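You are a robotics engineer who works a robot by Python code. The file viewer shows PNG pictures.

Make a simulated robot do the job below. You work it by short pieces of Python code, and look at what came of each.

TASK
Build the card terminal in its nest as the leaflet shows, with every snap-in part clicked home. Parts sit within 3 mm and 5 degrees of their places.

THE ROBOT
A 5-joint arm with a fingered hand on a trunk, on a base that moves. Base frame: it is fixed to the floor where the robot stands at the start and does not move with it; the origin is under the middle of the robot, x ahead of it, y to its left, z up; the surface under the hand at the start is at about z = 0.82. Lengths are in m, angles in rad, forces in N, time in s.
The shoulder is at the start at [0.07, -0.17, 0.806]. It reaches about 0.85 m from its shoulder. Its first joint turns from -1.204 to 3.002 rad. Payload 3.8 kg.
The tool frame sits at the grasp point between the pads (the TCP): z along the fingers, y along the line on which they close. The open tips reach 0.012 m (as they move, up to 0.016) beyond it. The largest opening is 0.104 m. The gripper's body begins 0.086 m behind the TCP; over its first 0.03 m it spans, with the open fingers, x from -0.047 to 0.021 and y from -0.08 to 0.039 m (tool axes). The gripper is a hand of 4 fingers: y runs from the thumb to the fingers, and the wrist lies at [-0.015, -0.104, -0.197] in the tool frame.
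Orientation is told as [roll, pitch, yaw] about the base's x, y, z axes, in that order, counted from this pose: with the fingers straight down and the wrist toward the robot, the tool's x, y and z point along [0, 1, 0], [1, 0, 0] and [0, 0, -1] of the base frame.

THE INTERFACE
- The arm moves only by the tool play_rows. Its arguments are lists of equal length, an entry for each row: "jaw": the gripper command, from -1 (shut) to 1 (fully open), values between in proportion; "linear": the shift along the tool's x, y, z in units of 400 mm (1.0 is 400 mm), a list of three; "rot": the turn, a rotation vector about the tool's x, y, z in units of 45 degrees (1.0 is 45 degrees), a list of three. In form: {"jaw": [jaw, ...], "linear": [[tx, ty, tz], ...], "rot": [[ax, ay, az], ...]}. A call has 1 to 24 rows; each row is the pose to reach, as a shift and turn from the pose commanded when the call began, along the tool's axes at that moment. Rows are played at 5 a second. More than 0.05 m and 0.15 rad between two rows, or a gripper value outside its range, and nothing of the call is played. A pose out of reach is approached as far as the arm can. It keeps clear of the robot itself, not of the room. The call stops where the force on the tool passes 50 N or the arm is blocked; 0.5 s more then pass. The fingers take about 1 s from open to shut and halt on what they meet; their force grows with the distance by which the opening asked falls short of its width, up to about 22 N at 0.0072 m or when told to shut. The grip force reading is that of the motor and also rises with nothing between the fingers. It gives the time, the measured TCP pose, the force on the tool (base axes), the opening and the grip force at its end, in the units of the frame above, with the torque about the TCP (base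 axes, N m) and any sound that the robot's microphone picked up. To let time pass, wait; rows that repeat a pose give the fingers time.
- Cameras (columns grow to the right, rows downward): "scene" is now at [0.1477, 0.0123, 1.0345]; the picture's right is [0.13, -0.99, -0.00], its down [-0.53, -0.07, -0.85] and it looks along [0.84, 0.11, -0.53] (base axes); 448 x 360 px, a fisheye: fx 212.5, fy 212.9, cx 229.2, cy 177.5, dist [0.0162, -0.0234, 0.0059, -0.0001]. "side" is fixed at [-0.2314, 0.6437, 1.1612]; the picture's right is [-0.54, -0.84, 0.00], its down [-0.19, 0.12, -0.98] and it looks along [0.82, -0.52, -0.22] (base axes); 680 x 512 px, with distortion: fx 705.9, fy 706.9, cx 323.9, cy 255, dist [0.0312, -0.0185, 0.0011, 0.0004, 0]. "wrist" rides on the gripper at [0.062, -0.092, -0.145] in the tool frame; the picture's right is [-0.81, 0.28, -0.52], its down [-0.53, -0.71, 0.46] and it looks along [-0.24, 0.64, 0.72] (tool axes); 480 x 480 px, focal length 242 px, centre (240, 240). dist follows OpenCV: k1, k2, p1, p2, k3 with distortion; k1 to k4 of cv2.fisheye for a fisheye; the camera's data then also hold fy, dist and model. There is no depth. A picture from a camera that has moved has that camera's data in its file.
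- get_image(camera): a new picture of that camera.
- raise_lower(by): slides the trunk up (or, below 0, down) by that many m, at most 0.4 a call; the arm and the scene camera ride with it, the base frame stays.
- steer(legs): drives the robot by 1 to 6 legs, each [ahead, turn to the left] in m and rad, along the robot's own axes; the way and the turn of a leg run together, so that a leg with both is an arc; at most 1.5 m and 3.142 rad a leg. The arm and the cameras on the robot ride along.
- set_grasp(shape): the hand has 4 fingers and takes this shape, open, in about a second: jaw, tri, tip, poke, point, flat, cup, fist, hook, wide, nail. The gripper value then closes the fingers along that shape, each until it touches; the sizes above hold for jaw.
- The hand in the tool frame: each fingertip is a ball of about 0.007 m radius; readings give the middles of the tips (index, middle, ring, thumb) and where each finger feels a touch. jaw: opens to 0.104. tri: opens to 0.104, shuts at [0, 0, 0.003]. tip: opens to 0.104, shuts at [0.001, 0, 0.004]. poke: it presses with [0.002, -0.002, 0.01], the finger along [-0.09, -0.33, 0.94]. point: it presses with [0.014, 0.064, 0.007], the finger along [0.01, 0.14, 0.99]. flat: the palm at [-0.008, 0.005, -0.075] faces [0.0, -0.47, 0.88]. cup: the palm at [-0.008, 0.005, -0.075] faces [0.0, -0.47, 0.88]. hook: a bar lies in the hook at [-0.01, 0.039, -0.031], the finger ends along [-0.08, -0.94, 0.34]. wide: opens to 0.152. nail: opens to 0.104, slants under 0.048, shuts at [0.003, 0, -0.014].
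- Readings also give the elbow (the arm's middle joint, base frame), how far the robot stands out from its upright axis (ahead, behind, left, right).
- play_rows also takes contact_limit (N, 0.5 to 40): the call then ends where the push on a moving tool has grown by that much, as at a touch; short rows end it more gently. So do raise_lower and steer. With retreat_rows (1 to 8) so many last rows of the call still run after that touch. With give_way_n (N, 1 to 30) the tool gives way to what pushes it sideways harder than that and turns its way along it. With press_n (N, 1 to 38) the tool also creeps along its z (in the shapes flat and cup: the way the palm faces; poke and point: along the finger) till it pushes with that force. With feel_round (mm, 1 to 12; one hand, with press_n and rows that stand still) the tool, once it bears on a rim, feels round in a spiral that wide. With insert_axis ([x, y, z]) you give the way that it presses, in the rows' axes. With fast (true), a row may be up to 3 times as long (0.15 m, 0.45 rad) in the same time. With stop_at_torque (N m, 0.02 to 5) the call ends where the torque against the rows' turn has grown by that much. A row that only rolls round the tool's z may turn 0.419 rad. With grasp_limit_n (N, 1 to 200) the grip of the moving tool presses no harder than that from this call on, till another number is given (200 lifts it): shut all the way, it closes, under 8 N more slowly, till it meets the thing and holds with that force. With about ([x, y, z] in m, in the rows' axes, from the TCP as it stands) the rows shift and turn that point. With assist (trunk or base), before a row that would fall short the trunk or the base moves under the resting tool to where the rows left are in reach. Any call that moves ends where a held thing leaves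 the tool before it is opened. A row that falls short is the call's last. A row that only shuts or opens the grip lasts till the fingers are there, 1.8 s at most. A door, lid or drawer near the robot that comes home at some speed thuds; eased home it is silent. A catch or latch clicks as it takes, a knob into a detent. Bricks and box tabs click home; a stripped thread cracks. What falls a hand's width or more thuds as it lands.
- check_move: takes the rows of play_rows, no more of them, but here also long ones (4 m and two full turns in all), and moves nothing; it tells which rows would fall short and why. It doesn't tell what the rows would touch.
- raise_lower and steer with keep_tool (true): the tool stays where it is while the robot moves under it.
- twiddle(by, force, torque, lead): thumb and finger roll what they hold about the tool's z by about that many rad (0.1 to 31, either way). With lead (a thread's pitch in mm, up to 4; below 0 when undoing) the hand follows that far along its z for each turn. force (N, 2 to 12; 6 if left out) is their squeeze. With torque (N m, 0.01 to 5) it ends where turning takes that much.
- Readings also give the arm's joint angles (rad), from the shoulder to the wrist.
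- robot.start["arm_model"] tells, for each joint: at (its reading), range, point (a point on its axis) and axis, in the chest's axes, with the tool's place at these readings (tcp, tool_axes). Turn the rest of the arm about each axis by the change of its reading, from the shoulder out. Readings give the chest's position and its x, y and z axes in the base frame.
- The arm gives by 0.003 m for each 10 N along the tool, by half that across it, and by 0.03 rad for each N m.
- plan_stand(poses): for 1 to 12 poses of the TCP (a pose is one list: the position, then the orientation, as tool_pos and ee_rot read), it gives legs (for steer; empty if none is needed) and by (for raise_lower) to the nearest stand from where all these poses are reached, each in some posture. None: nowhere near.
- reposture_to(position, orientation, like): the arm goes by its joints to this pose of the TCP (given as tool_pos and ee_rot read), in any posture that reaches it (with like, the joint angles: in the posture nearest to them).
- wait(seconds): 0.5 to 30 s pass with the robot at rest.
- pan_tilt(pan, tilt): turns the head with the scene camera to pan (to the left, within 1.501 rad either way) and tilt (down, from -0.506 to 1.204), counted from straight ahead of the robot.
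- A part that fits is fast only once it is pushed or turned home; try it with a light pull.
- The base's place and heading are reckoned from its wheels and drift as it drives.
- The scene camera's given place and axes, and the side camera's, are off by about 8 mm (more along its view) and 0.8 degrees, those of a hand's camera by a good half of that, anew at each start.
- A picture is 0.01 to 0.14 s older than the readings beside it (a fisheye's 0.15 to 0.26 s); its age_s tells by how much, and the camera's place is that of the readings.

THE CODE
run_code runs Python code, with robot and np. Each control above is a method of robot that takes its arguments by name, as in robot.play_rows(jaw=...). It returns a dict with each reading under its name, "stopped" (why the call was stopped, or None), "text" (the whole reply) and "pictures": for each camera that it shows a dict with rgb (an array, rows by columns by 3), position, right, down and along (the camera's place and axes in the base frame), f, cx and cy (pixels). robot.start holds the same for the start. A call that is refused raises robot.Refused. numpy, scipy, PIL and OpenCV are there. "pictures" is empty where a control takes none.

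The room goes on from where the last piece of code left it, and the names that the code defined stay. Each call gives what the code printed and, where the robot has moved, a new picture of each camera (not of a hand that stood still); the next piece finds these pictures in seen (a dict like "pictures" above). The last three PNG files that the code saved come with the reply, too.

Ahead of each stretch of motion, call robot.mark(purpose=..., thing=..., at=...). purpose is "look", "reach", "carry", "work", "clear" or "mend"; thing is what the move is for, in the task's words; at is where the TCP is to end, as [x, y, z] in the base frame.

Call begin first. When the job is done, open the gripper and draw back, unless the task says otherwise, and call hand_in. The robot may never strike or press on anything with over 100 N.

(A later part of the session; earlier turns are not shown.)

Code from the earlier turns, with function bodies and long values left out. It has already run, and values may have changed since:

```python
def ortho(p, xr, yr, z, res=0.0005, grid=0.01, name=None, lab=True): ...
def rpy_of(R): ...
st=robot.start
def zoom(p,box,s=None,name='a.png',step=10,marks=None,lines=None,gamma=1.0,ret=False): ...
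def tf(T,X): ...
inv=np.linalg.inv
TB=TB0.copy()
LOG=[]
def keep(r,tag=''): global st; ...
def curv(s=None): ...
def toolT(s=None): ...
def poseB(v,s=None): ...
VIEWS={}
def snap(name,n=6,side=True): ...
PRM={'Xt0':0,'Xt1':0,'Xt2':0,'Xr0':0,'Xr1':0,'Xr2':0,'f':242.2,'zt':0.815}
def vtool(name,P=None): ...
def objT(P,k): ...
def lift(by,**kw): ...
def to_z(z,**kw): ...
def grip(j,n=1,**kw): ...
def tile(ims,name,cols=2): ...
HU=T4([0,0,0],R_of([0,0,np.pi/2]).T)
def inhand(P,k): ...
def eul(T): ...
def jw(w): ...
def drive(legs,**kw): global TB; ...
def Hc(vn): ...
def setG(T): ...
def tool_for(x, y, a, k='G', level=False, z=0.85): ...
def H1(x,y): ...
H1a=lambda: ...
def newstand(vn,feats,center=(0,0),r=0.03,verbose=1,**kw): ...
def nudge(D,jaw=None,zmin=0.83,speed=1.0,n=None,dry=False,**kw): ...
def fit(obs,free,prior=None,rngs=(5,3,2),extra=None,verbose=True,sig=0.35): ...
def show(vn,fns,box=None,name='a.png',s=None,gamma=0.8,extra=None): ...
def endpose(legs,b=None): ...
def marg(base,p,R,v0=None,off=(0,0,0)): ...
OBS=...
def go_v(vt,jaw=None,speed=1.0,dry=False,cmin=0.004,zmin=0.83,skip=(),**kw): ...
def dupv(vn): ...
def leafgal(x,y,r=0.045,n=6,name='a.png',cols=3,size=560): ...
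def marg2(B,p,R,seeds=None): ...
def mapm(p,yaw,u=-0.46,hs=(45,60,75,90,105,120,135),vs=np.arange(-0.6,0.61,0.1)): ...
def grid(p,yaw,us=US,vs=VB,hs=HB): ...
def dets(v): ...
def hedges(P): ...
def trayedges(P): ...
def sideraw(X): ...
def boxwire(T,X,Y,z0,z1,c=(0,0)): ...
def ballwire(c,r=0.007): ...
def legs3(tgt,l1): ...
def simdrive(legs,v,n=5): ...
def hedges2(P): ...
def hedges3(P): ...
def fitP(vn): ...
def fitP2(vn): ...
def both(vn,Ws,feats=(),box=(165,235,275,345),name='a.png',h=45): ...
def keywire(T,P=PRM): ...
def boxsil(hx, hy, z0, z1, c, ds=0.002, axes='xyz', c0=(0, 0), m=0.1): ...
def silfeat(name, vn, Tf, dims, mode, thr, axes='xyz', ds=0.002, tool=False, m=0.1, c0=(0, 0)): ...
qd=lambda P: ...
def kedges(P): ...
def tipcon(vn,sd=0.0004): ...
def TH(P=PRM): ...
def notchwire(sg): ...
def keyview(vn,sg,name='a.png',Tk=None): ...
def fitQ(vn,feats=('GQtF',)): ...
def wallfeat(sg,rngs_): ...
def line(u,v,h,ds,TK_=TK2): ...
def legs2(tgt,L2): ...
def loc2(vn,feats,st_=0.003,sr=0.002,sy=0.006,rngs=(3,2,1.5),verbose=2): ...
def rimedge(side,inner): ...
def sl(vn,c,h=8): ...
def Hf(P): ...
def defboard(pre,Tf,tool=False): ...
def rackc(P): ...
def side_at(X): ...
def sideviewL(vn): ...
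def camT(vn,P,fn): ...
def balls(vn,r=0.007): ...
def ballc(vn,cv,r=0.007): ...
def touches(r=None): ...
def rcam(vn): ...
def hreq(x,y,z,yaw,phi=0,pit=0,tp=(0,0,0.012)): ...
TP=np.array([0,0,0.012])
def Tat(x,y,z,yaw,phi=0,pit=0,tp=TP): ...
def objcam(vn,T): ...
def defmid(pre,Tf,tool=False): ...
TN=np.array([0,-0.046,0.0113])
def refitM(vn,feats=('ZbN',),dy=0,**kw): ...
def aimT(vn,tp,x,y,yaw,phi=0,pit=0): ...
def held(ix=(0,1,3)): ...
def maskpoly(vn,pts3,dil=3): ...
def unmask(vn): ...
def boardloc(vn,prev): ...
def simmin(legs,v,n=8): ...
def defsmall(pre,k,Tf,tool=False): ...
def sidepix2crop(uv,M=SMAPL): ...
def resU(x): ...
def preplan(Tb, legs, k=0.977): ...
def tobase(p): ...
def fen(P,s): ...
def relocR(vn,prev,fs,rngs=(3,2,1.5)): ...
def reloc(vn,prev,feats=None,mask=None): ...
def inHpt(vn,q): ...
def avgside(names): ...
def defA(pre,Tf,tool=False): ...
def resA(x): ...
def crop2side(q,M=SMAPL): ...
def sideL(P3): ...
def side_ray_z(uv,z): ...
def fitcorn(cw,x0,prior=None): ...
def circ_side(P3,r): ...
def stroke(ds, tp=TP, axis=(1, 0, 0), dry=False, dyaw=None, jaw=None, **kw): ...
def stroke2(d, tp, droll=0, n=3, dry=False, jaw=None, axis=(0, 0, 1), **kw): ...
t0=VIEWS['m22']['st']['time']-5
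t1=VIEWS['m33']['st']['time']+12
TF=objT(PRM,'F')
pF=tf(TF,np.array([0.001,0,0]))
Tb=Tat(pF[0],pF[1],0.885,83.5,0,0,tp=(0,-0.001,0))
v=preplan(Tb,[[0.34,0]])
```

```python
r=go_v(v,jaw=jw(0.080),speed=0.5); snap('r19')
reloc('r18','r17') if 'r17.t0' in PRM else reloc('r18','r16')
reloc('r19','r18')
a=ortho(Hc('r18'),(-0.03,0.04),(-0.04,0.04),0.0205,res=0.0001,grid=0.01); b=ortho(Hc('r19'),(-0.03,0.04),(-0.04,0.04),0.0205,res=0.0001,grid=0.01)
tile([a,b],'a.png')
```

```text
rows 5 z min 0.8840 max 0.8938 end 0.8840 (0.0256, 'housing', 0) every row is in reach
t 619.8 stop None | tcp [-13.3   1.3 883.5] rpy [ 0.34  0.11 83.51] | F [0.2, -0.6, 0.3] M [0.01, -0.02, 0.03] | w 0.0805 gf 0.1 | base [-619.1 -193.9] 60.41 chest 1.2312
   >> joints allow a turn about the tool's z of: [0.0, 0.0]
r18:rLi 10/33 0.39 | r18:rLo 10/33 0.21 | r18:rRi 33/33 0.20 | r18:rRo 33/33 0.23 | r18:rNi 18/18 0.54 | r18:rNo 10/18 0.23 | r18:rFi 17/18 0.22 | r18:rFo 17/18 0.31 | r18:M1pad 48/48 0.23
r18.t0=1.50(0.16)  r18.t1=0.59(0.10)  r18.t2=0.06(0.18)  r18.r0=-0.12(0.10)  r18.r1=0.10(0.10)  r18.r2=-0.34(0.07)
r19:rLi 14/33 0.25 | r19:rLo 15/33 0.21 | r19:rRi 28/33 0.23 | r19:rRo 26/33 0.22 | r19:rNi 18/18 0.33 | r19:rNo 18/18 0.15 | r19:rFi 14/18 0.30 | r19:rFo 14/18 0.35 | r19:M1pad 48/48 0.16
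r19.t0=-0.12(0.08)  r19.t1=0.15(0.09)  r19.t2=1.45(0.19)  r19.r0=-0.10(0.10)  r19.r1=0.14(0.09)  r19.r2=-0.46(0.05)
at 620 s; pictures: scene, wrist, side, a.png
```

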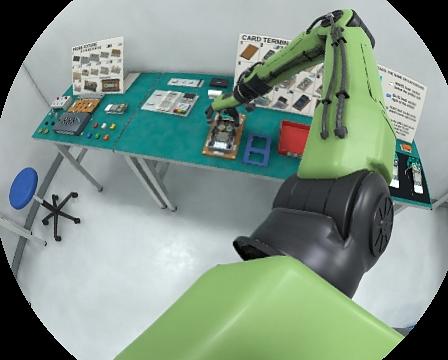

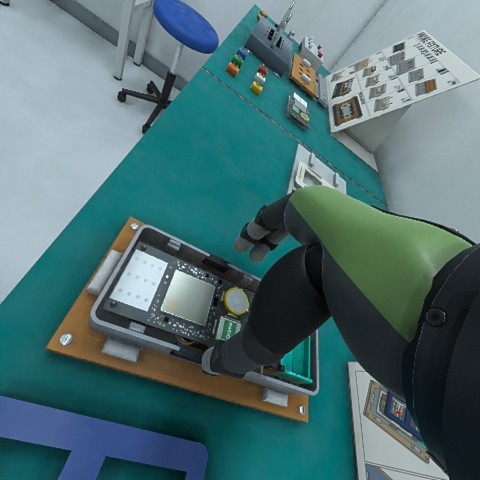

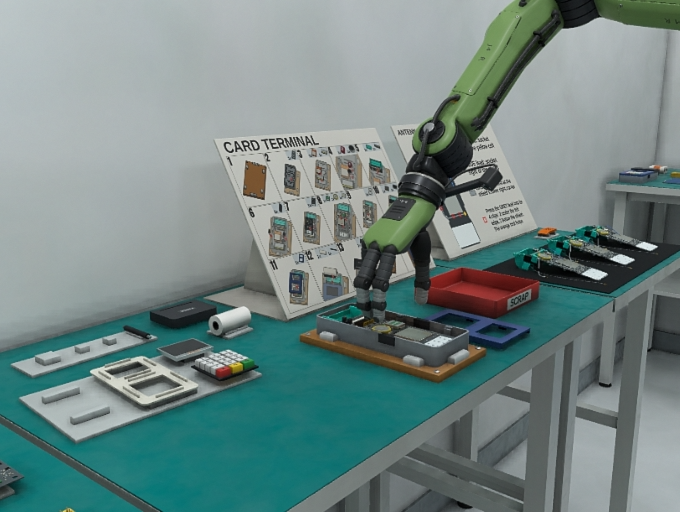

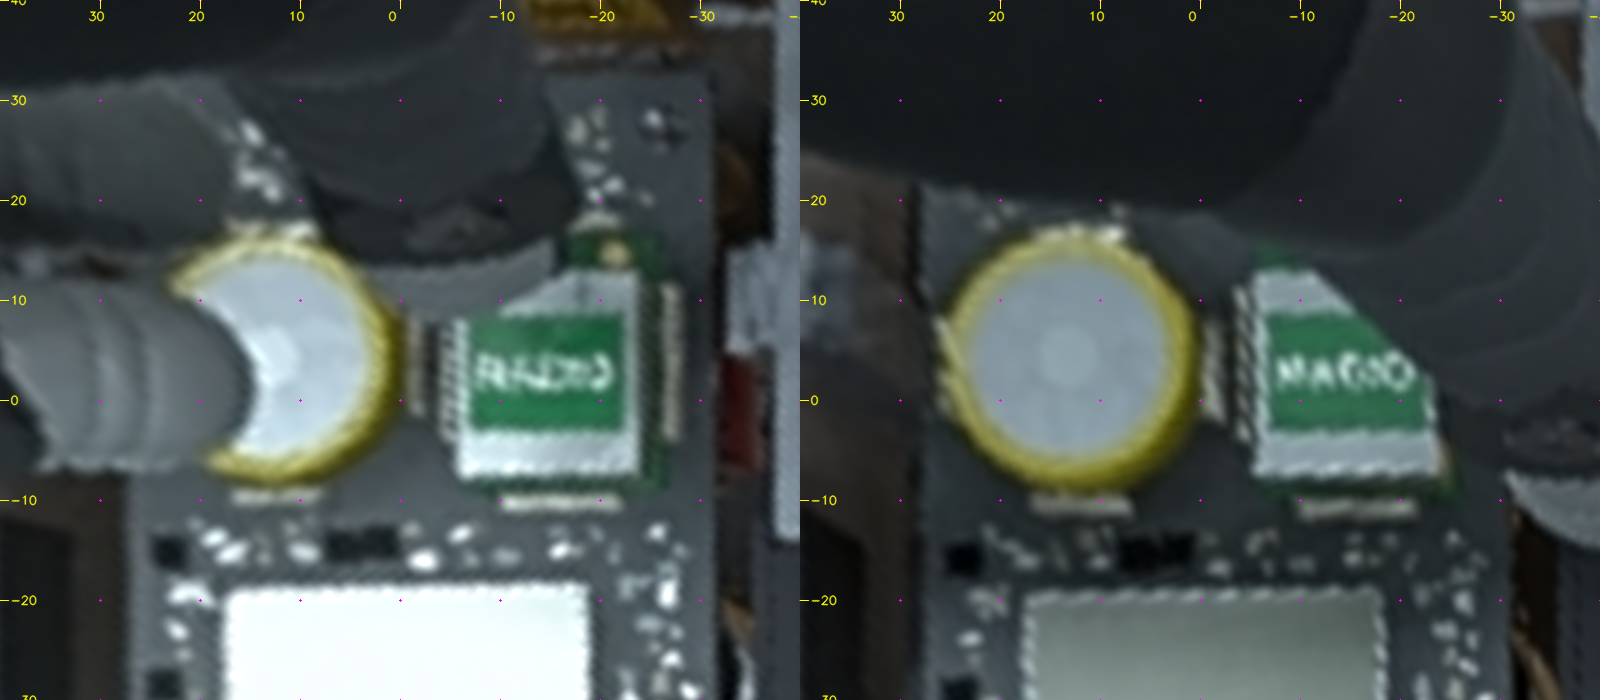

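```python
r=drive([[0.34,0]]); snap('s0')
newstand('s0',['ZtL','ZtF','FtL','FtF','FfF','FfL','FnL','FnN','FtN','FnF','FnR'],center=(0.15,0.3))
show('s0',['ZtL','ZtF','FtL','FtF','FfF','FfL','FnL','FnN','FtN','FnF','FnR','FtR'],(0,120,400,480),'a.png',3)
```

```text
odometry [-450.554    98.2217] 59.807296192378566 commanded -451.1910392041805 101.7429365981904 60.405200472363624
t 622.1 stop None | tcp [155.8 287.2 885.2] rpy [ 0.23  0.11 83.04] | F [0.0, -1.0, -1.0] M [0.04, -0.01, -0.02] | w 0.0806 gf 0.1 | base [-450.6   98.2] 59.85 chest 1.2313
coarse 20.61735670043201 [-6.  2.  0.] 2.0
s0:ZtL 19/30 0.15 | s0:ZtF 7/30 0.81 | s0:FtL 15/22 0.14 | s0:FtF 0/12 0.00 | s0:FfF 0/10 0.00 | s0:FfL 7/8 0.19 | s0:FnL 10/10 0.05 | s0:FnN 10/10 0.08 | s0:FtN 12/12 0.05 | s0:FnF 10/10 0.11 | s0:FnR 10/10 0.08
S19x=9.07(1.27)  S19y=-4.11(0.92)  S19h=1.70(0.19)
base [-445.5   99.6] 59.55
at 622 s; pictures: scene, wrist, side, a.png
```

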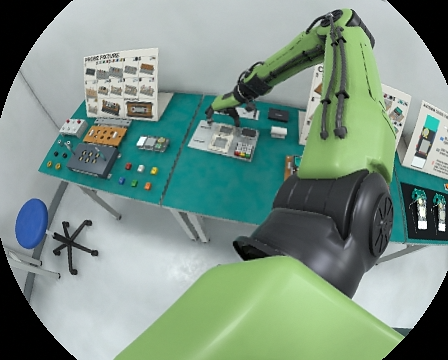

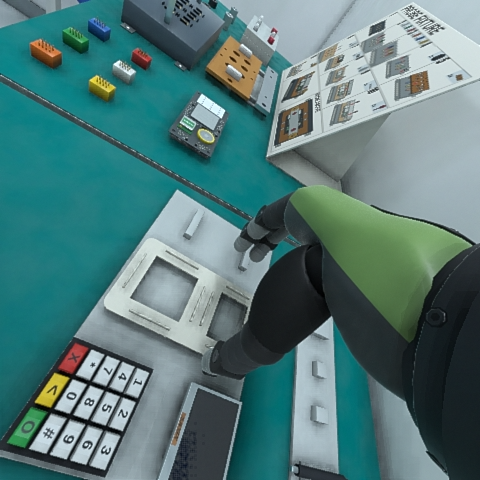

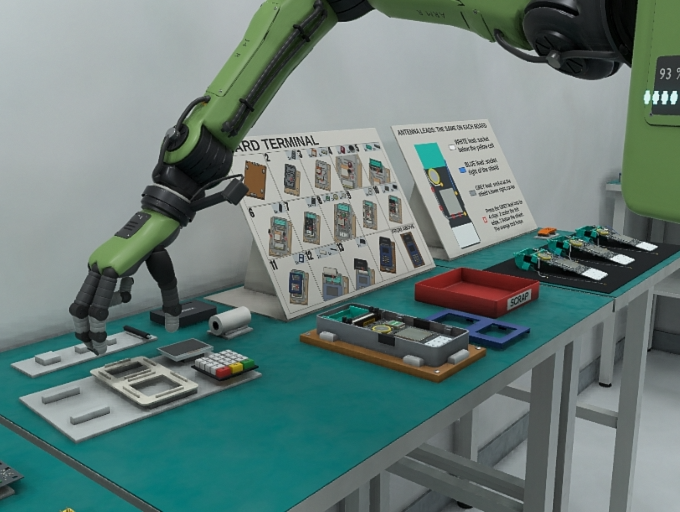

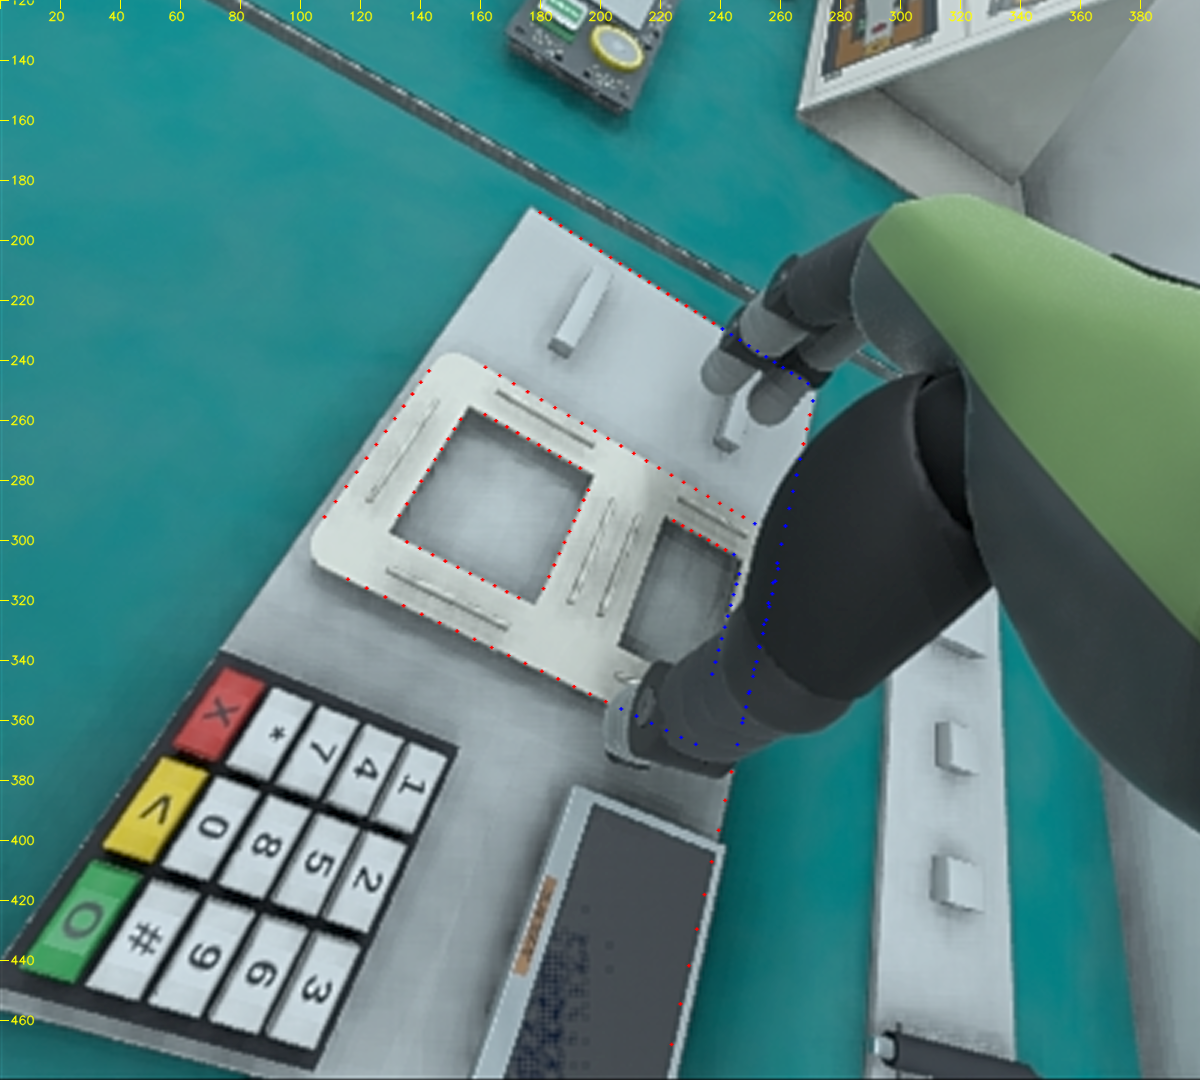

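```python
TF=objT(PRM,'F'); print(eul(inv(TF)@vtool('s0')))
a=ortho(objcam('s0',TF),(-0.09,0.08),(-0.125,0.06),0.0,res=0.0002,grid=0.01,name='a.png')
print(st['fingertips'])
print(OBS)
```

```text
[13.57 -1.93 53.48] mm [-179.95   -0.25  179.29] deg
[[0.0094, 0.0468, 0.0036], [-0.0081, 0.0475, 0.0034], [-0.0249, -0.0068, -0.0551], [-0.0019, -0.0488, 0.0024]]
{'housing': (0, 0, 0.098, 0.042, 0, 0.039), 'nest': (0, 0, 0.113, 0.058, 0, 0.01), 'tray': (0.022, -0.27, 0.079, 0.08, 0, 0.027), 'cover': (-0.055, -0.13, 0.07, 0.045, 0, 0.011), 'rack': (0.145, 0.29, 0.08, 0.125, -4, 0.028), 'roll': (0.212, 0.095, 0.018, 0.033, 0, 0.034), 'lid': (0.305, 0.099, 0.032, 0.043, 0, 0.02), 'rack2': (0.29, 0.26, 0.02, 0.09, 0, 0.016)}
at 622 s; pictures: a.png
```

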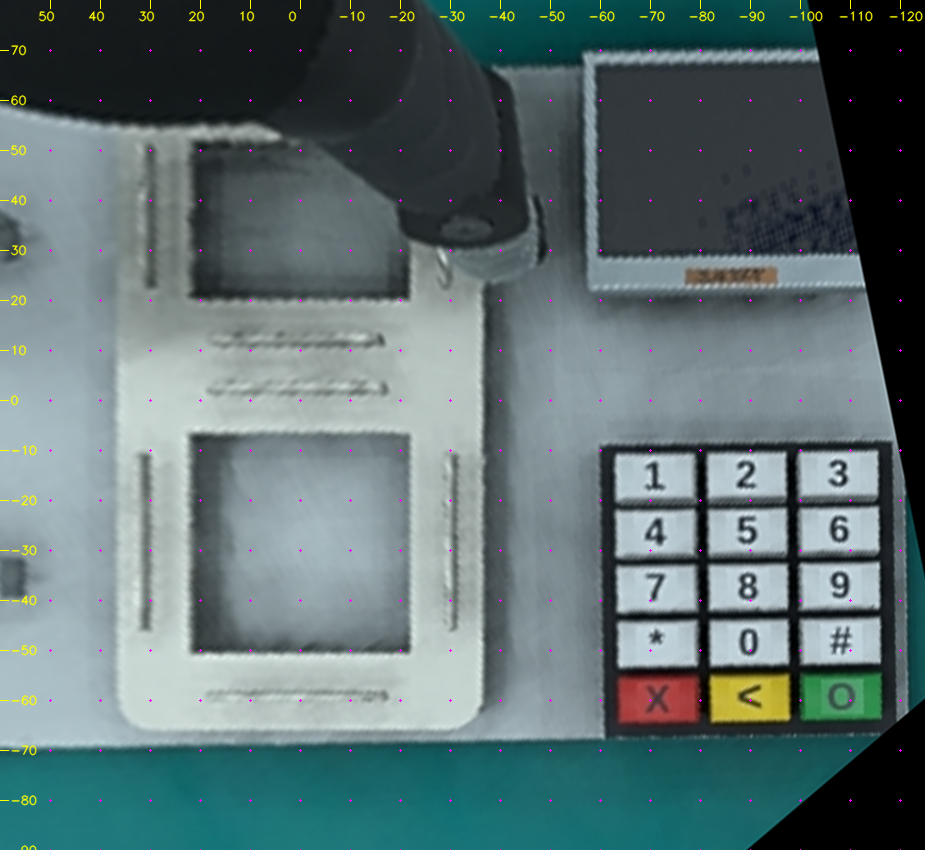

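```python
loc2('s0',['ZtL','FtL','FfL','FnL','FnN','FtN','FnF','FnR','FtR','FfN'])
pF=tf(TF,np.array([0.0015,0,0])); yF=90+np.degrees(PRM['Fa'])
D=aimT('s0',(0,-0.001,0),pF[0],pF[1],yF,0,-0.6); dz=nudge(D,dry=True)
r=nudge(D)
r=to_z(0.8535); snap('s1')
relocR('s1','s0',['ZtL','FtL','FfL','FnL','FnN','FtN','FnF','FnR','FtR','FfN'])
print(eul(inv(TF)@vtool('s1')))
```

```text
s0:ZtL 19/30 0.13 | s0:FtL 15/22 0.16 | s0:FfL 7/8 0.16 | s0:FnL 10/10 0.05 | s0:FnN 10/10 0.08 | s0:FtN 12/12 0.05 | s0:FnF 10/10 0.12 | s0:FnR 10/10 0.10 | s0:FtR 16/22 0.12 | s0:FfN 10/10 0.12
s0.t0=0.02(0.14)  s0.t1=0.02(0.16)  s0.t2=0.09(0.33)  s0.r0=0.09(0.10)  s0.r1=-0.00(0.11)  s0.r2=0.04(0.14)
nudge mm [-11.65   4.27  -0.2 ] chest off -1.7
nudge mm [-11.65   4.27  -0.2 ] chest off -1.7
t 623.2 stop None | tcp [149.6 291.4 883.2] rpy [ 0.   -0.63 83.25] | F [0.1, 0.3, 1.0] M [-0.02, -0.01, -0.01] | w 0.0806 gf 0.0 | base [-446.2  100.4] 59.54 chest 1.2308
   >> joints allow a turn about the tool's z of: [0.0, 0.0]
t 624.2 stop None | tcp [149.4 291.5 853.6] rpy [-0.17 -0.34 83.31] | F [-0.1, -0.4, 0.3] M [0.0, 0.01, 0.0] | w 0.0806 gf 0.0 | base [-446.2  100.3] 59.57 chest 1.2023
s1:ZtL 16/30 0.15 | s1:FtL 15/22 0.18 | s1:FfL 1/8 0.39 | s1:FnL 10/10 0.08 | s1:FnN 10/10 0.11 | s1:FtN 12/12 0.06 | s1:FnF 10/10 0.19 | s1:FnR 10/10 0.07 | s1:FtR 15/22 0.17 | s1:FfN 3/10 0.20
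s1.t0=0.75(0.10)  s1.t1=-0.97(0.15)  s1.t2=1.17(0.31)  s1.r0=0.17(0.10)  s1.r1=0.01(0.11)  s1.r2=-0.08(0.14)
[ 1.3   1.91 22.92] mm [179.48   0.14 179.77] deg
at 624 s; pictures: scene, wrist, side
```

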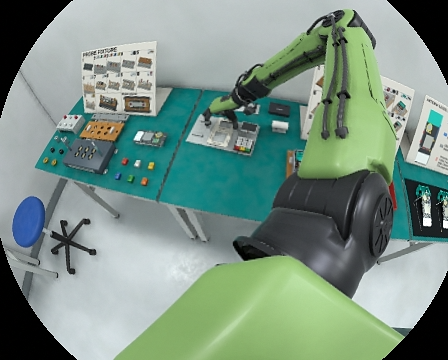

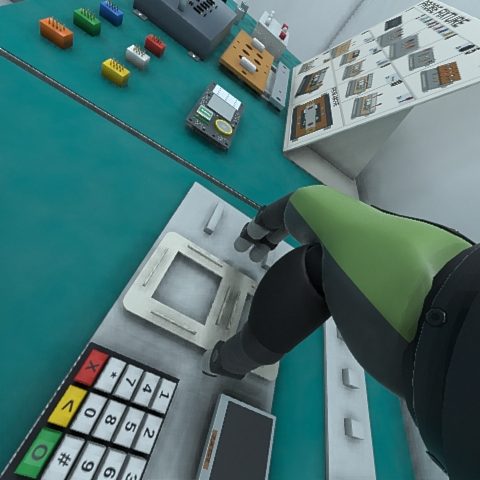

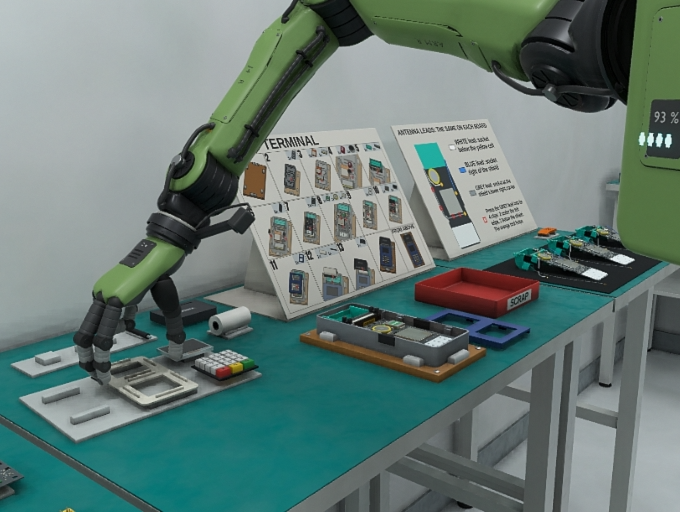

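```python
r=to_z(0.8355,contact_limit=1.5); print(touches()); snap('s2')
relocR('s2','s1',['ZtL','FtL','FnL','FnN','FtN','FnF','FnR','FtR'])
print(eul(inv(TF)@vtool('s2')))
zoom(VIEWS['s2'],(100,200,300,420),5,'a.png',20,gamma=0.8)
```

```text
t 626.3 stop the force on the tool changed by as much as was asked; the commanded pose is now the measured one | tcp [150.2 291.5 836.4] rpy [-0.06 -0.46 83.31] | F [-0.3, 1.0, 0.4] M [0.0, 0.0, -0.02] | w 0.0807 gf 0.1 | base [-446.3  100.3] 59.59 chest 1.1836
   >> stopped: the force on the tool changed by as much as was asked; the commanded pose is now the measured one
[None, None, None, None]
s2:ZtL 15/30 0.12 | s2:FtL 15/22 0.23 | s2:FnL 10/10 0.09 | s2:FnN 10/10 0.10 | s2:FtN 12/12 0.10 | s2:FnF 10/10 0.17 | s2:FnR 10/10 0.06 | s2:FtR 15/22 0.31
s2.t0=0.52(0.09)  s2.t1=-1.52(0.16)  s2.t2=-0.36(0.30)  s2.r0=0.20(0.09)  s2.r1=0.02(0.11)  s2.r2=-0.14(0.13)
[1.98 1.46 4.19] mm [179.34   0.01 179.72] deg
at 626 s; pictures: scene, wrist, side, a.png
```

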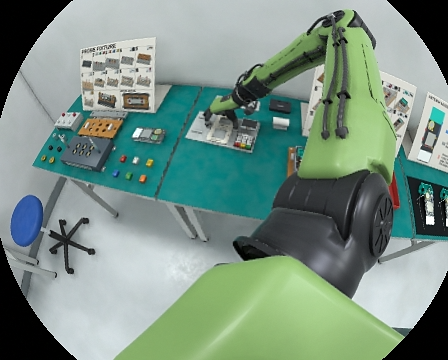

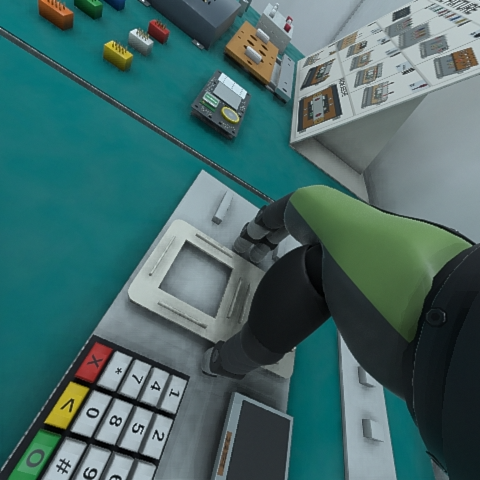

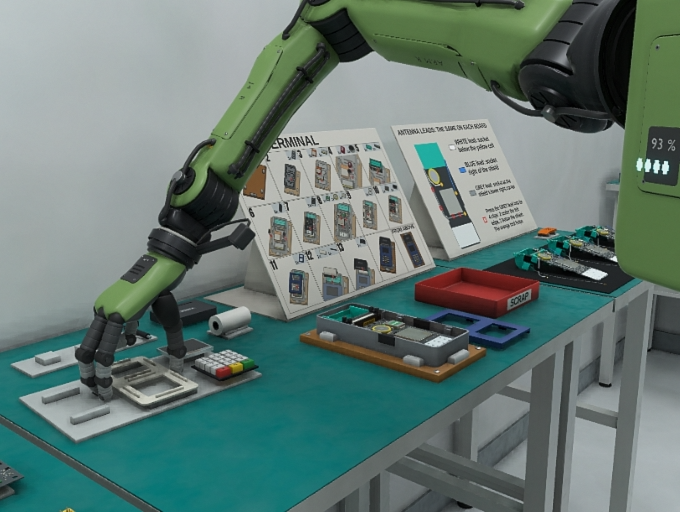

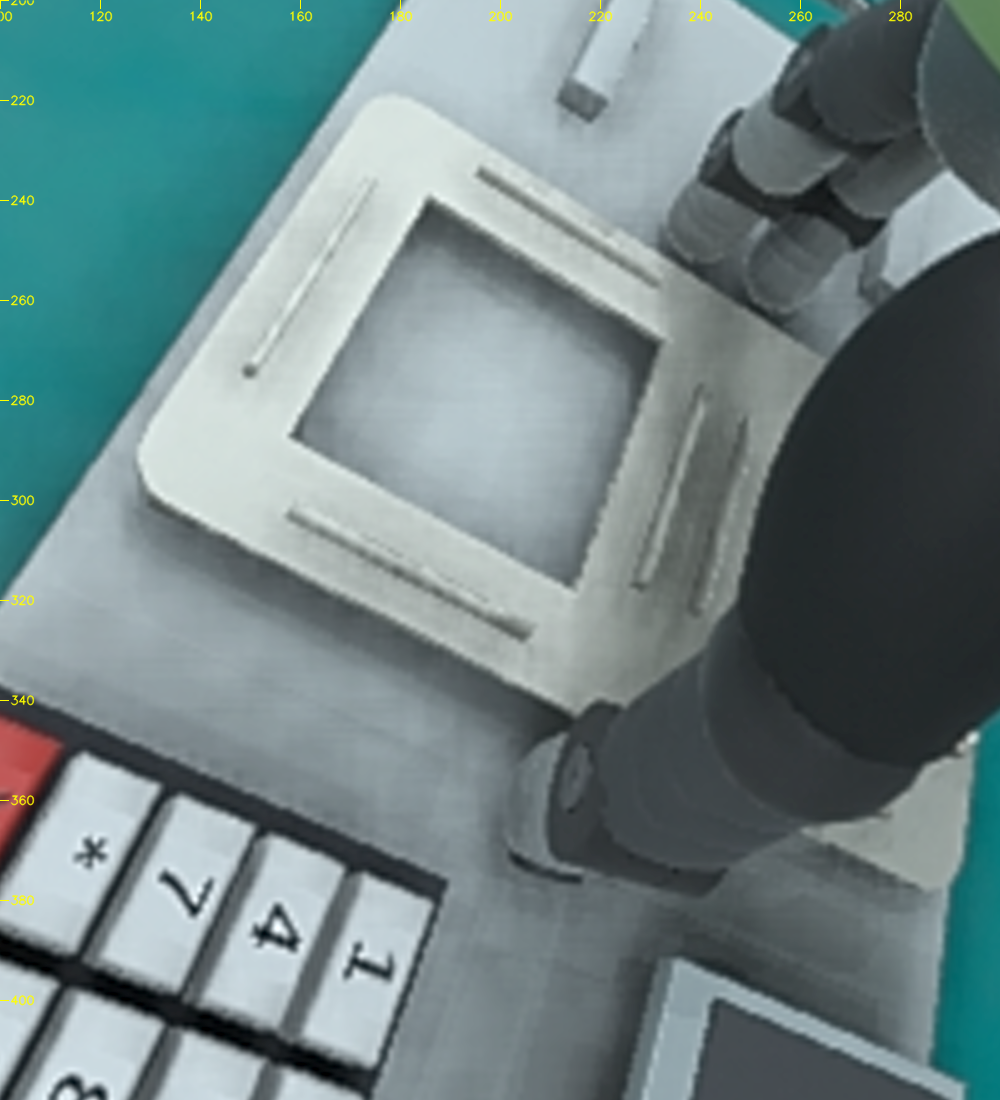

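```python
r=grip(-1,3,grasp_limit_n=3); print(touches())
r=keep(robot.wait(0.5),'wait'); print(r['gripper_width'],r['grip_force'],r['ft_force'],touches()); snap('s3')
relocR('s3','s2',['ZtL','FtL','FnL','FnN','FtN','FnF','FnR','FtR'])
print(eul(inv(TF)@vtool('s3')))
```

```text
t 628.0 stop None | tcp [150.2 291.3 836.2] rpy [-0.06 -0.46 83.31] | F [0.3, -1.0, -0.4] M [-0.01, 0.0, 0.0] | w 0.0671 gf 3.1 | base [-446.4  100.3] 59.6 chest 1.1836
   >> mean force: [0.14, 0.13, 0.08]
   >> touch: [[0.0088, 0.0357, 0.0037], [-0.0087, 0.0356, 0.0037], -, [-0.0003, -0.0363, 0.0028]]
   >> joints allow a turn about the tool's z of: [0.0, 0.0]
   tips [[0.0096, 0.0409, 0.0043], [-0.0079, 0.0425, 0.0039], [-0.0247, -0.0068, -0.0617], [0.0003, -0.0411, 0.0029]]
[[0.0088, 0.0357, 0.0037], [-0.0087, 0.0356, 0.0037], None, [-0.0003, -0.0363, 0.0028]]
Traceback (most recent call last):
  File "code436", line 2, in <module>
    r=keep(robot.wait(0.5),'wait'); print(r['gripper_width'],r['grip_force'],r['ft_force'],touches()); snap('s3')
           ~~~~~~~~~~^^^^^
TypeError: Robot.__getattr__.<locals>.call() takes 0 positional arguments but 1 was given
at 628 s; pictures: scene, wrist, side
```

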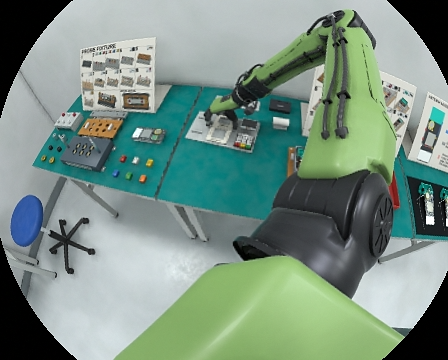

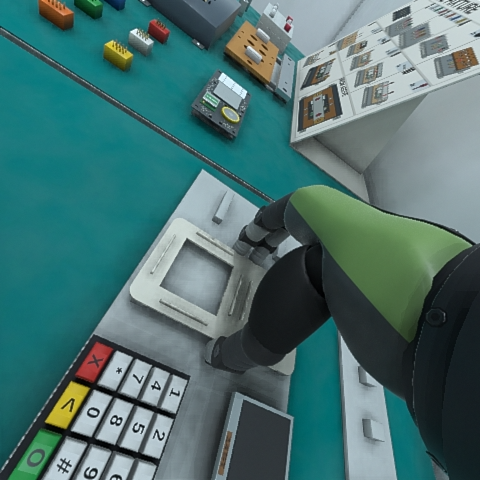

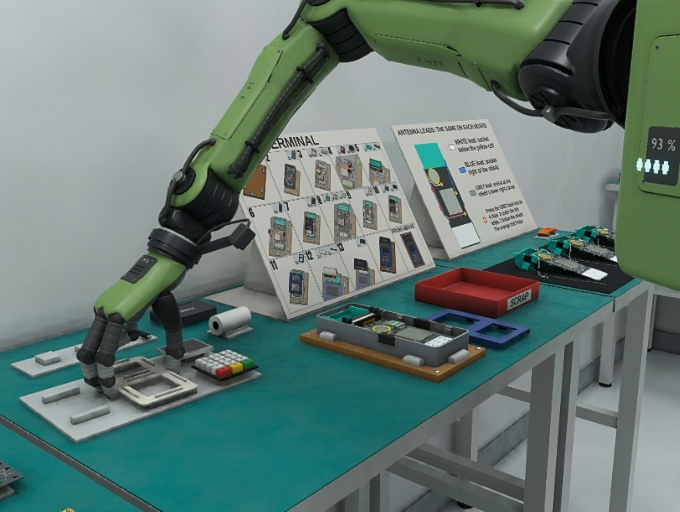

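```python
snap('s3')
robot.mark(purpose="carry",thing="midframe",at=tobase([-0.029,0.0,0.868]))
r=grip(-1,1,grasp_limit_n=5.5)
r=lift(0.008); print(touches()); snap('s4')
defmid('GF',lambda P: inhand(P,'G'),tool=True)
relocR('s3','s2',['ZtL','FtL','FnL','FnN','FtN','FnF','FnR','FtR'])
setG(inv(HU)@inv(vtool('s3'))@TF)
GFF=['GFtL','GFtN','GFtR','GFnL','GFnN','GFnF','GFnR']
GK=['Gx','Gy','Gz','Ga','Gp','Gr']
fit([('s3',f) for f in GFF],GK,rngs=(3,2,1.5))
fit([('s4',f) for f in GFF],GK,rngs=(4,2,1.5))
```

```text
t 628.8 stop None | tcp [150.2 291.4 836.2] rpy [-0.06 -0.46 83.31] | F [-0.2, 0.3, -0.1] M [0.02, -0.01, -0.03] | w 0.0662 gf 5.7 | base [-446.4  100.4] 59.61 chest 1.1836
   >> mean force: [0.42, -0.07, -0.29]
   >> touch: [[0.0093, 0.0357, 0.0041], [-0.0077, 0.0363, 0.004], -, [0.0003, -0.0356, 0.0035]]
   >> joints allow a turn about the tool's z of: [0.0, 0.0]
   tips [[0.0096, 0.0409, 0.0043], [-0.008, 0.0406, 0.0047], [-0.0252, -0.0049, -0.0634], [0.0003, -0.0411, 0.0029]]
t 629.7 stop None | tcp [150.1 291.  843.6] rpy [-0.06 -0.46 83.31] | F [-0.3, 0.2, -0.9] M [-0.02, 0.01, -0.03] | w 0.0662 gf 5.6 | base [-446.3  100.5] 59.61 chest 1.1915
   >> touch: [[0.0088, 0.0368, 0.0034], [-0.0078, 0.0352, 0.0039], -, [0.0002, -0.0361, 0.0031]]
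[[0.0088, 0.0368, 0.0034], [-0.0078, 0.0352, 0.0039], None, [0.0002, -0.0361, 0.0031]]
s3:ZtL 15/30 0.46 | s3:FtL 7/22 0.59 | s3:FnL 10/10 0.32 | s3:FnN 10/10 0.11 | s3:FtN 12/12 0.09 | s3:FnF 10/10 0.20 | s3:FnR 10/10 0.10 | s3:FtR 12/22 0.29
s3.t0=0.36(0.09)  s3.t1=-3.20(0.19)  s3.t2=-0.05(0.35)  s3.r0=0.37(0.10)  s3.r1=0.03(0.11)  s3.r2=-0.40(0.16)
s3:GFtL 8/22 0.09 | s3:GFtN 12/12 0.07 | s3:GFtR 12/22 0.26 | s3:GFnL 10/10 0.21 | s3:GFnN 10/10 0.10 | s3:GFnF 10/10 0.16 | s3:GFnR 10/10 0.06
Gx=-2.01(0.09)  Gy=0.40(0.27)  Gz=-3.94(0.49)  Ga=0.73(0.27)  Gp=-0.13(0.70)  Gr=-0.15(0.44)
s4:GFtL 8/22 0.10 | s4:GFtN 12/12 0.08 | s4:GFtR 12/22 0.27 | s4:GFnL 10/10 0.19 | s4:GFnN 10/10 0.06 | s4:GFnF 10/10 0.17 | s4:GFnR 10/10 0.13
Gx=-2.05(0.09)  Gy=0.66(0.27)  Gz=-4.79(0.49)  Ga=0.48(0.28)  Gp=1.22(0.80)  Gr=0.32(0.48)
at 630 s; pictures: scene, wrist, side
```

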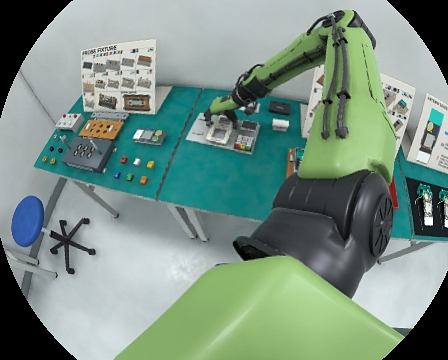

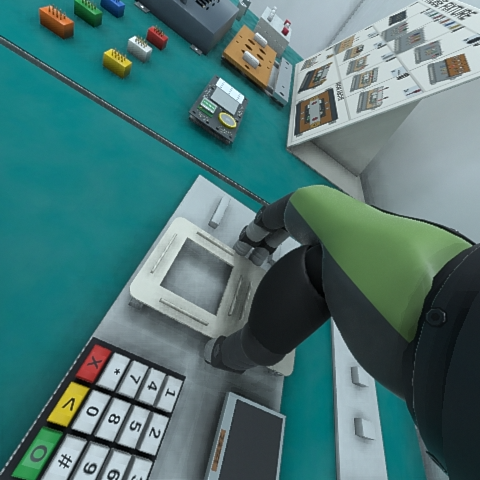

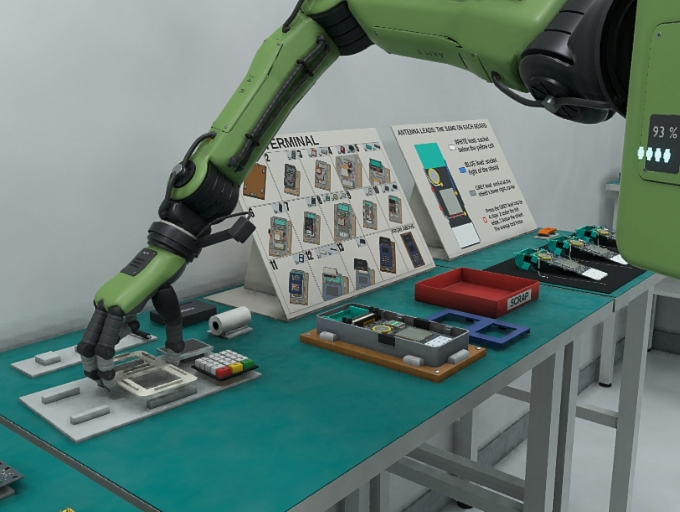

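```python
a=zoom(VIEWS['s4']['side'],(70,335,230,425),6,None,10,gamma=0.9,ret=True); b=zoom(VIEWS['s2']['side'],(70,335,230,425),6,None,10,gamma=0.9,ret=True)
tile([a,b],'a.png',1)
```

```text
at 630 s; pictures: a.png
```

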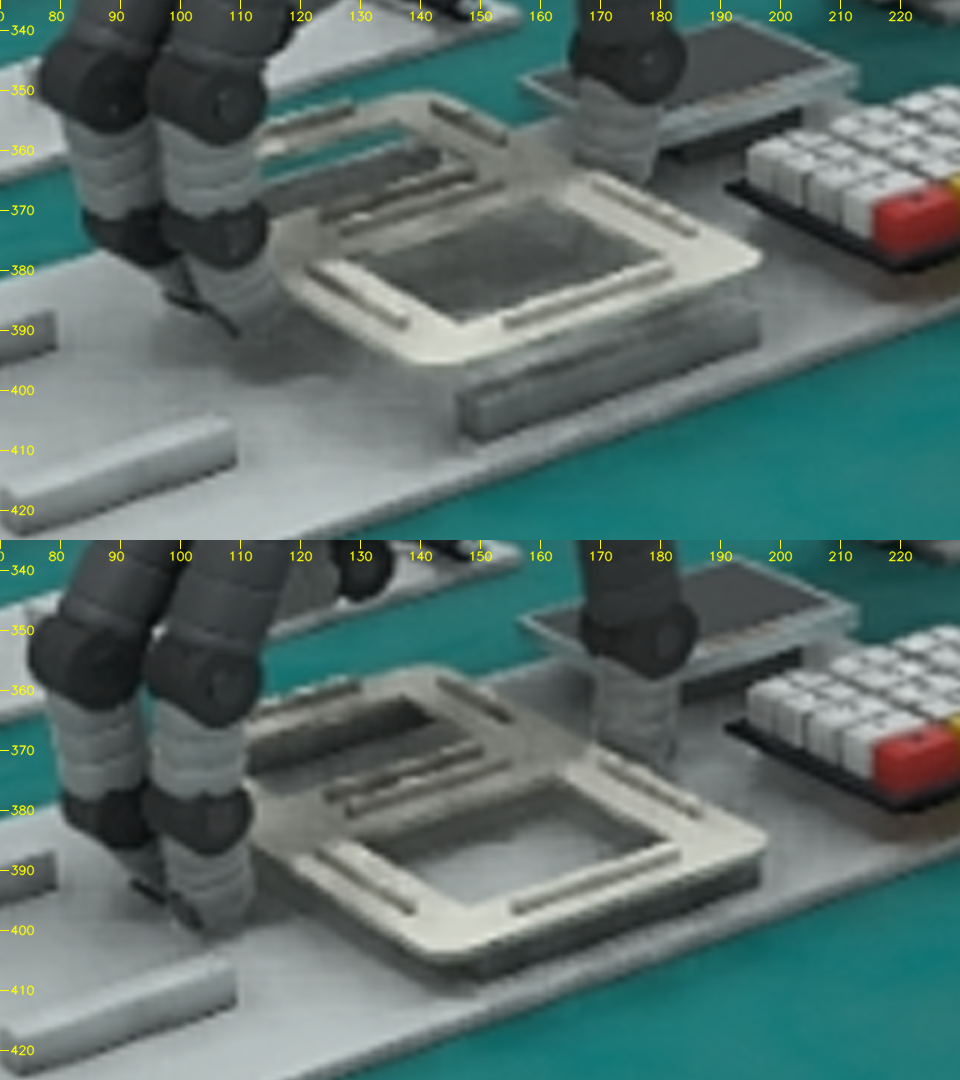

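```python
ims=[]
for vn in ['r19','r18','r13']:
    o=ortho(Hc(vn),(-0.105,0.05),(-0.048,0.048),0.023,res=0.00017,grid=0.01); ims.append((255*(o/255.)**0.65).astype(np.uint8))
tile(ims,'a.png',3)
a=zoom(VIEWS['s4']['side'],(305,295,485,385),9,'b.png',10,gamma=0.75)
```

```text
at 630 s; pictures: a.png, b.png
```

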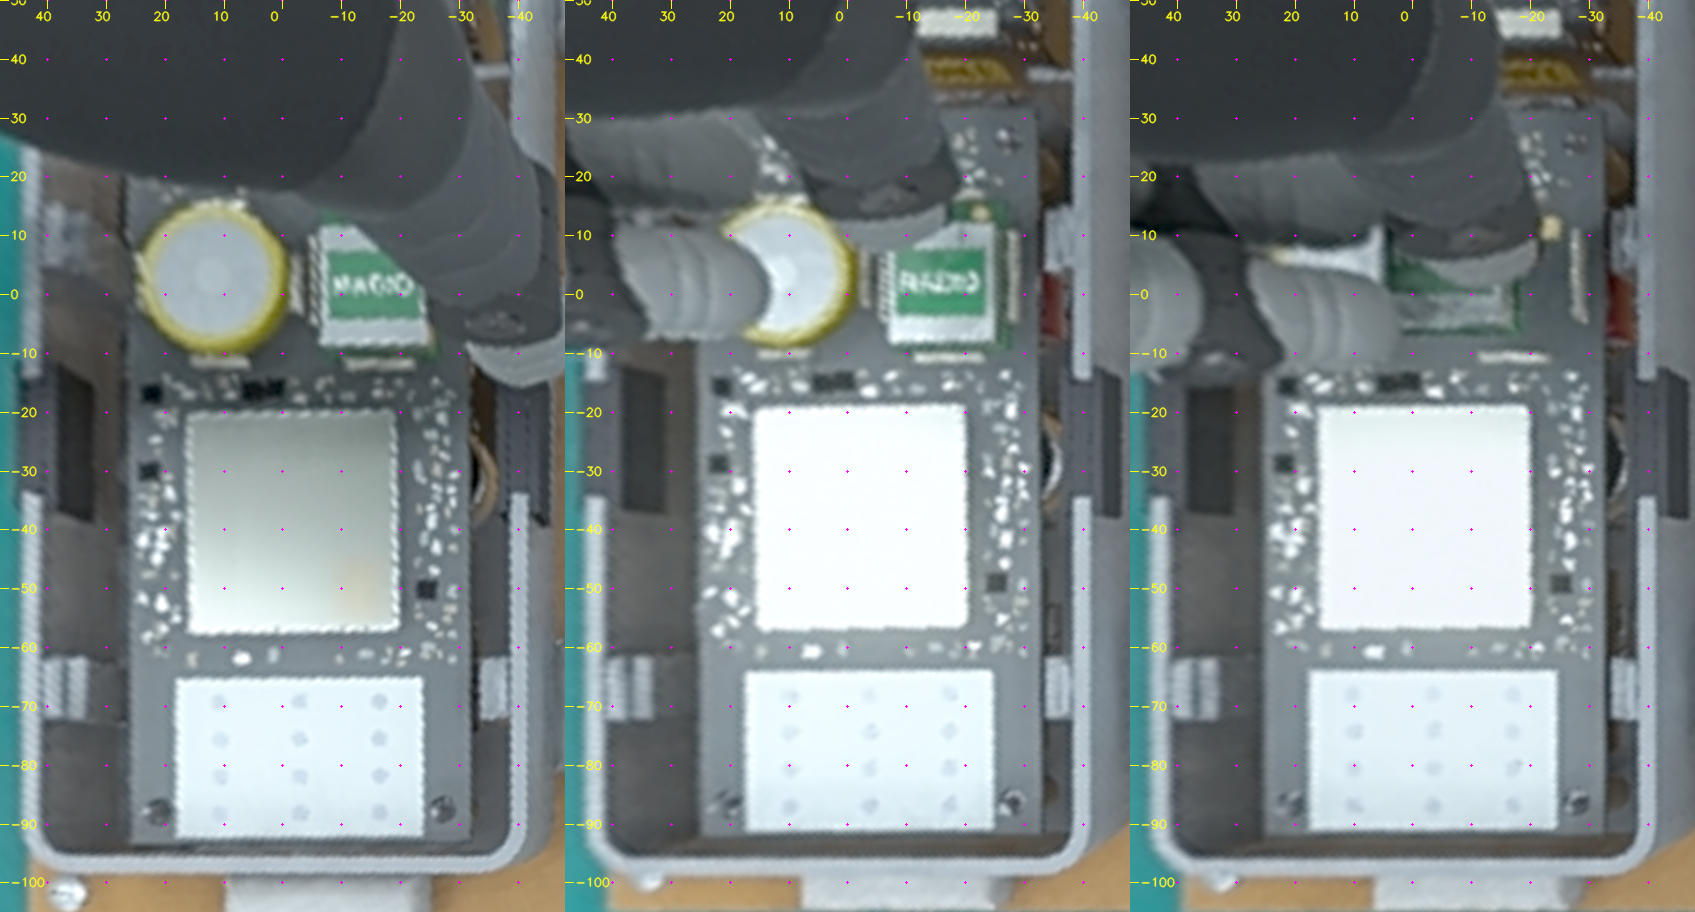

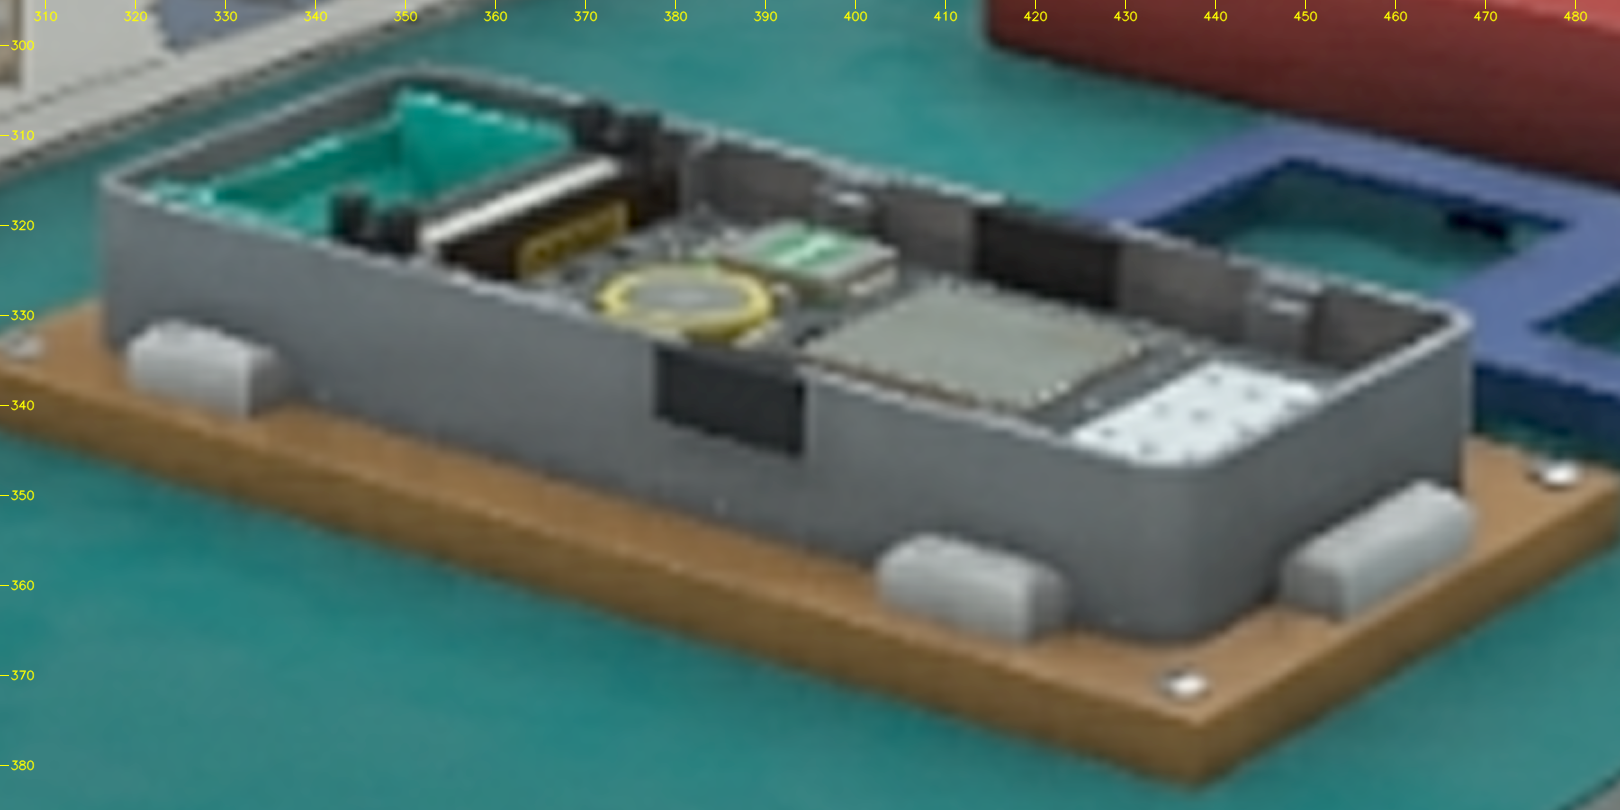

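```python
gp={'Gz':(-0.0043,0.0004),'Gp':(0,0.01),'Gr':(0,0.01)}
fit([('s4',f) for f in GFF],GK,gp,rngs=(2,1.5))
xy=H1(-0.0294,0.0002); print(xy,H1a())
Tb=tool_for(xy[0],xy[1],H1a(),z=0.8765,level=True); print(eul(Tb))
vc=curv(); print(vc.round(3))
for d in [0.30,0.32,0.34,0.36,0.38]:
    v=preplan(Tb,[[-d,0]]); v2=v.copy(); v2[5]=vc[5]
    print(d,v.round(3),'dz arm %.1f'%((poseB(v2)[2,3]-poseB(vc)[2,3])*1000),'dxy',(((TB@poseB(v2))[:2,3]-(TB@poseB(vc))[:2,3])*1000).round(1))
```

```text
s4:GFtL 8/22 0.04 | s4:GFtN 12/12 0.07 | s4:GFtR 12/22 0.28 | s4:GFnL 10/10 0.26 | s4:GFnN 10/10 0.08 | s4:GFnF 10/10 0.27 | s4:GFnR 10/10 0.10
Gx=-2.05(0.08)  Gy=0.57(0.19)  Gz=-4.38(0.30)  Ga=0.27(0.22)  Gp=0.38(0.45)  Gr=0.30(0.32)
[-0.0294  0.0004] -0.4382479807038823
[-27.4   -0.15 880.89] mm [-179.7     0.38  179.3 ] deg
[-0.852  1.972  1.705  0.134  1.649  1.192]
0.3 [-0.904  1.858  1.747  0.133  1.439  1.269] dz arm -40.5 dxy [-28.7 -37.8]
0.32 [-0.884  1.917  1.725  0.161  1.502  1.252] dz arm -22.7 dxy [-18.8 -21. ]
0.34 [-0.863  1.976  1.698  0.196  1.564  1.232] dz arm -3.4 dxy [-8.9 -4.1]
0.36 [-0.841  2.035  1.666  0.237  1.625  1.211] dz arm 17.8 dxy [ 1.  12.7]
0.38 [-0.818  2.093  1.628  0.286  1.687  1.188] dz arm 41.3 dxy [10.9 29.6]
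at 630 s; pictures: none, as the robot has not moved
```

```python
v=preplan(Tb,[[-0.34,0]])
r=lift(v[5]-curv()[5]); print(touches())
r=go_v(v,speed=0.25); print(touches())
assert sum(t is not None for t in touches())>=3
r=drive([[-0.34,0]]); print(touches()); snap('s5')
fit([('s5',f) for f in GFF],GK,gp,rngs=(3,2,1.5))
```

```text
t 630.9 stop the held thing left the tool; the commanded pose is now the measured one | tcp [152.  292.6 877.3] rpy [-0.06 -0.46 83.31] | F [0.9, -0.6, 0.1] M [-0.02, 0.0, 0.05] | w 0.0427 gf 0.0 | base [-446.2  100.5] 59.62 chest 1.2238
   >> stopped: the held thing left the tool; the commanded pose is now the measured one
[None, None, None, None]
rows 4 z min 0.8738 max 0.8766 end 0.8738 (0.0257, 'rack', 0) every row is in reach
t 633.8 stop None | tcp [141.5 289.1 874.4] rpy [-0.29  0.4  89.1 ] | F [-0.8, -0.9, 0.7] M [0.0, 0.02, 0.0] | w 0.0 gf 5.4 | base [-446.3  100.7] 59.6 chest 1.2243
   >> joints allow a turn about the tool's z of: [0.0, 0.0]
[None, None, None, None]
Traceback (most recent call last):
  File "code441", line 4, in <module>
    assert sum(t is not None for t in touches())>=3
           ^^^^^^^^^^^^^^^^^^^^^^^^^^^^^^^^^^^^^^^^
AssertionError
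at 634 s; pictures: scene, wrist, side
```

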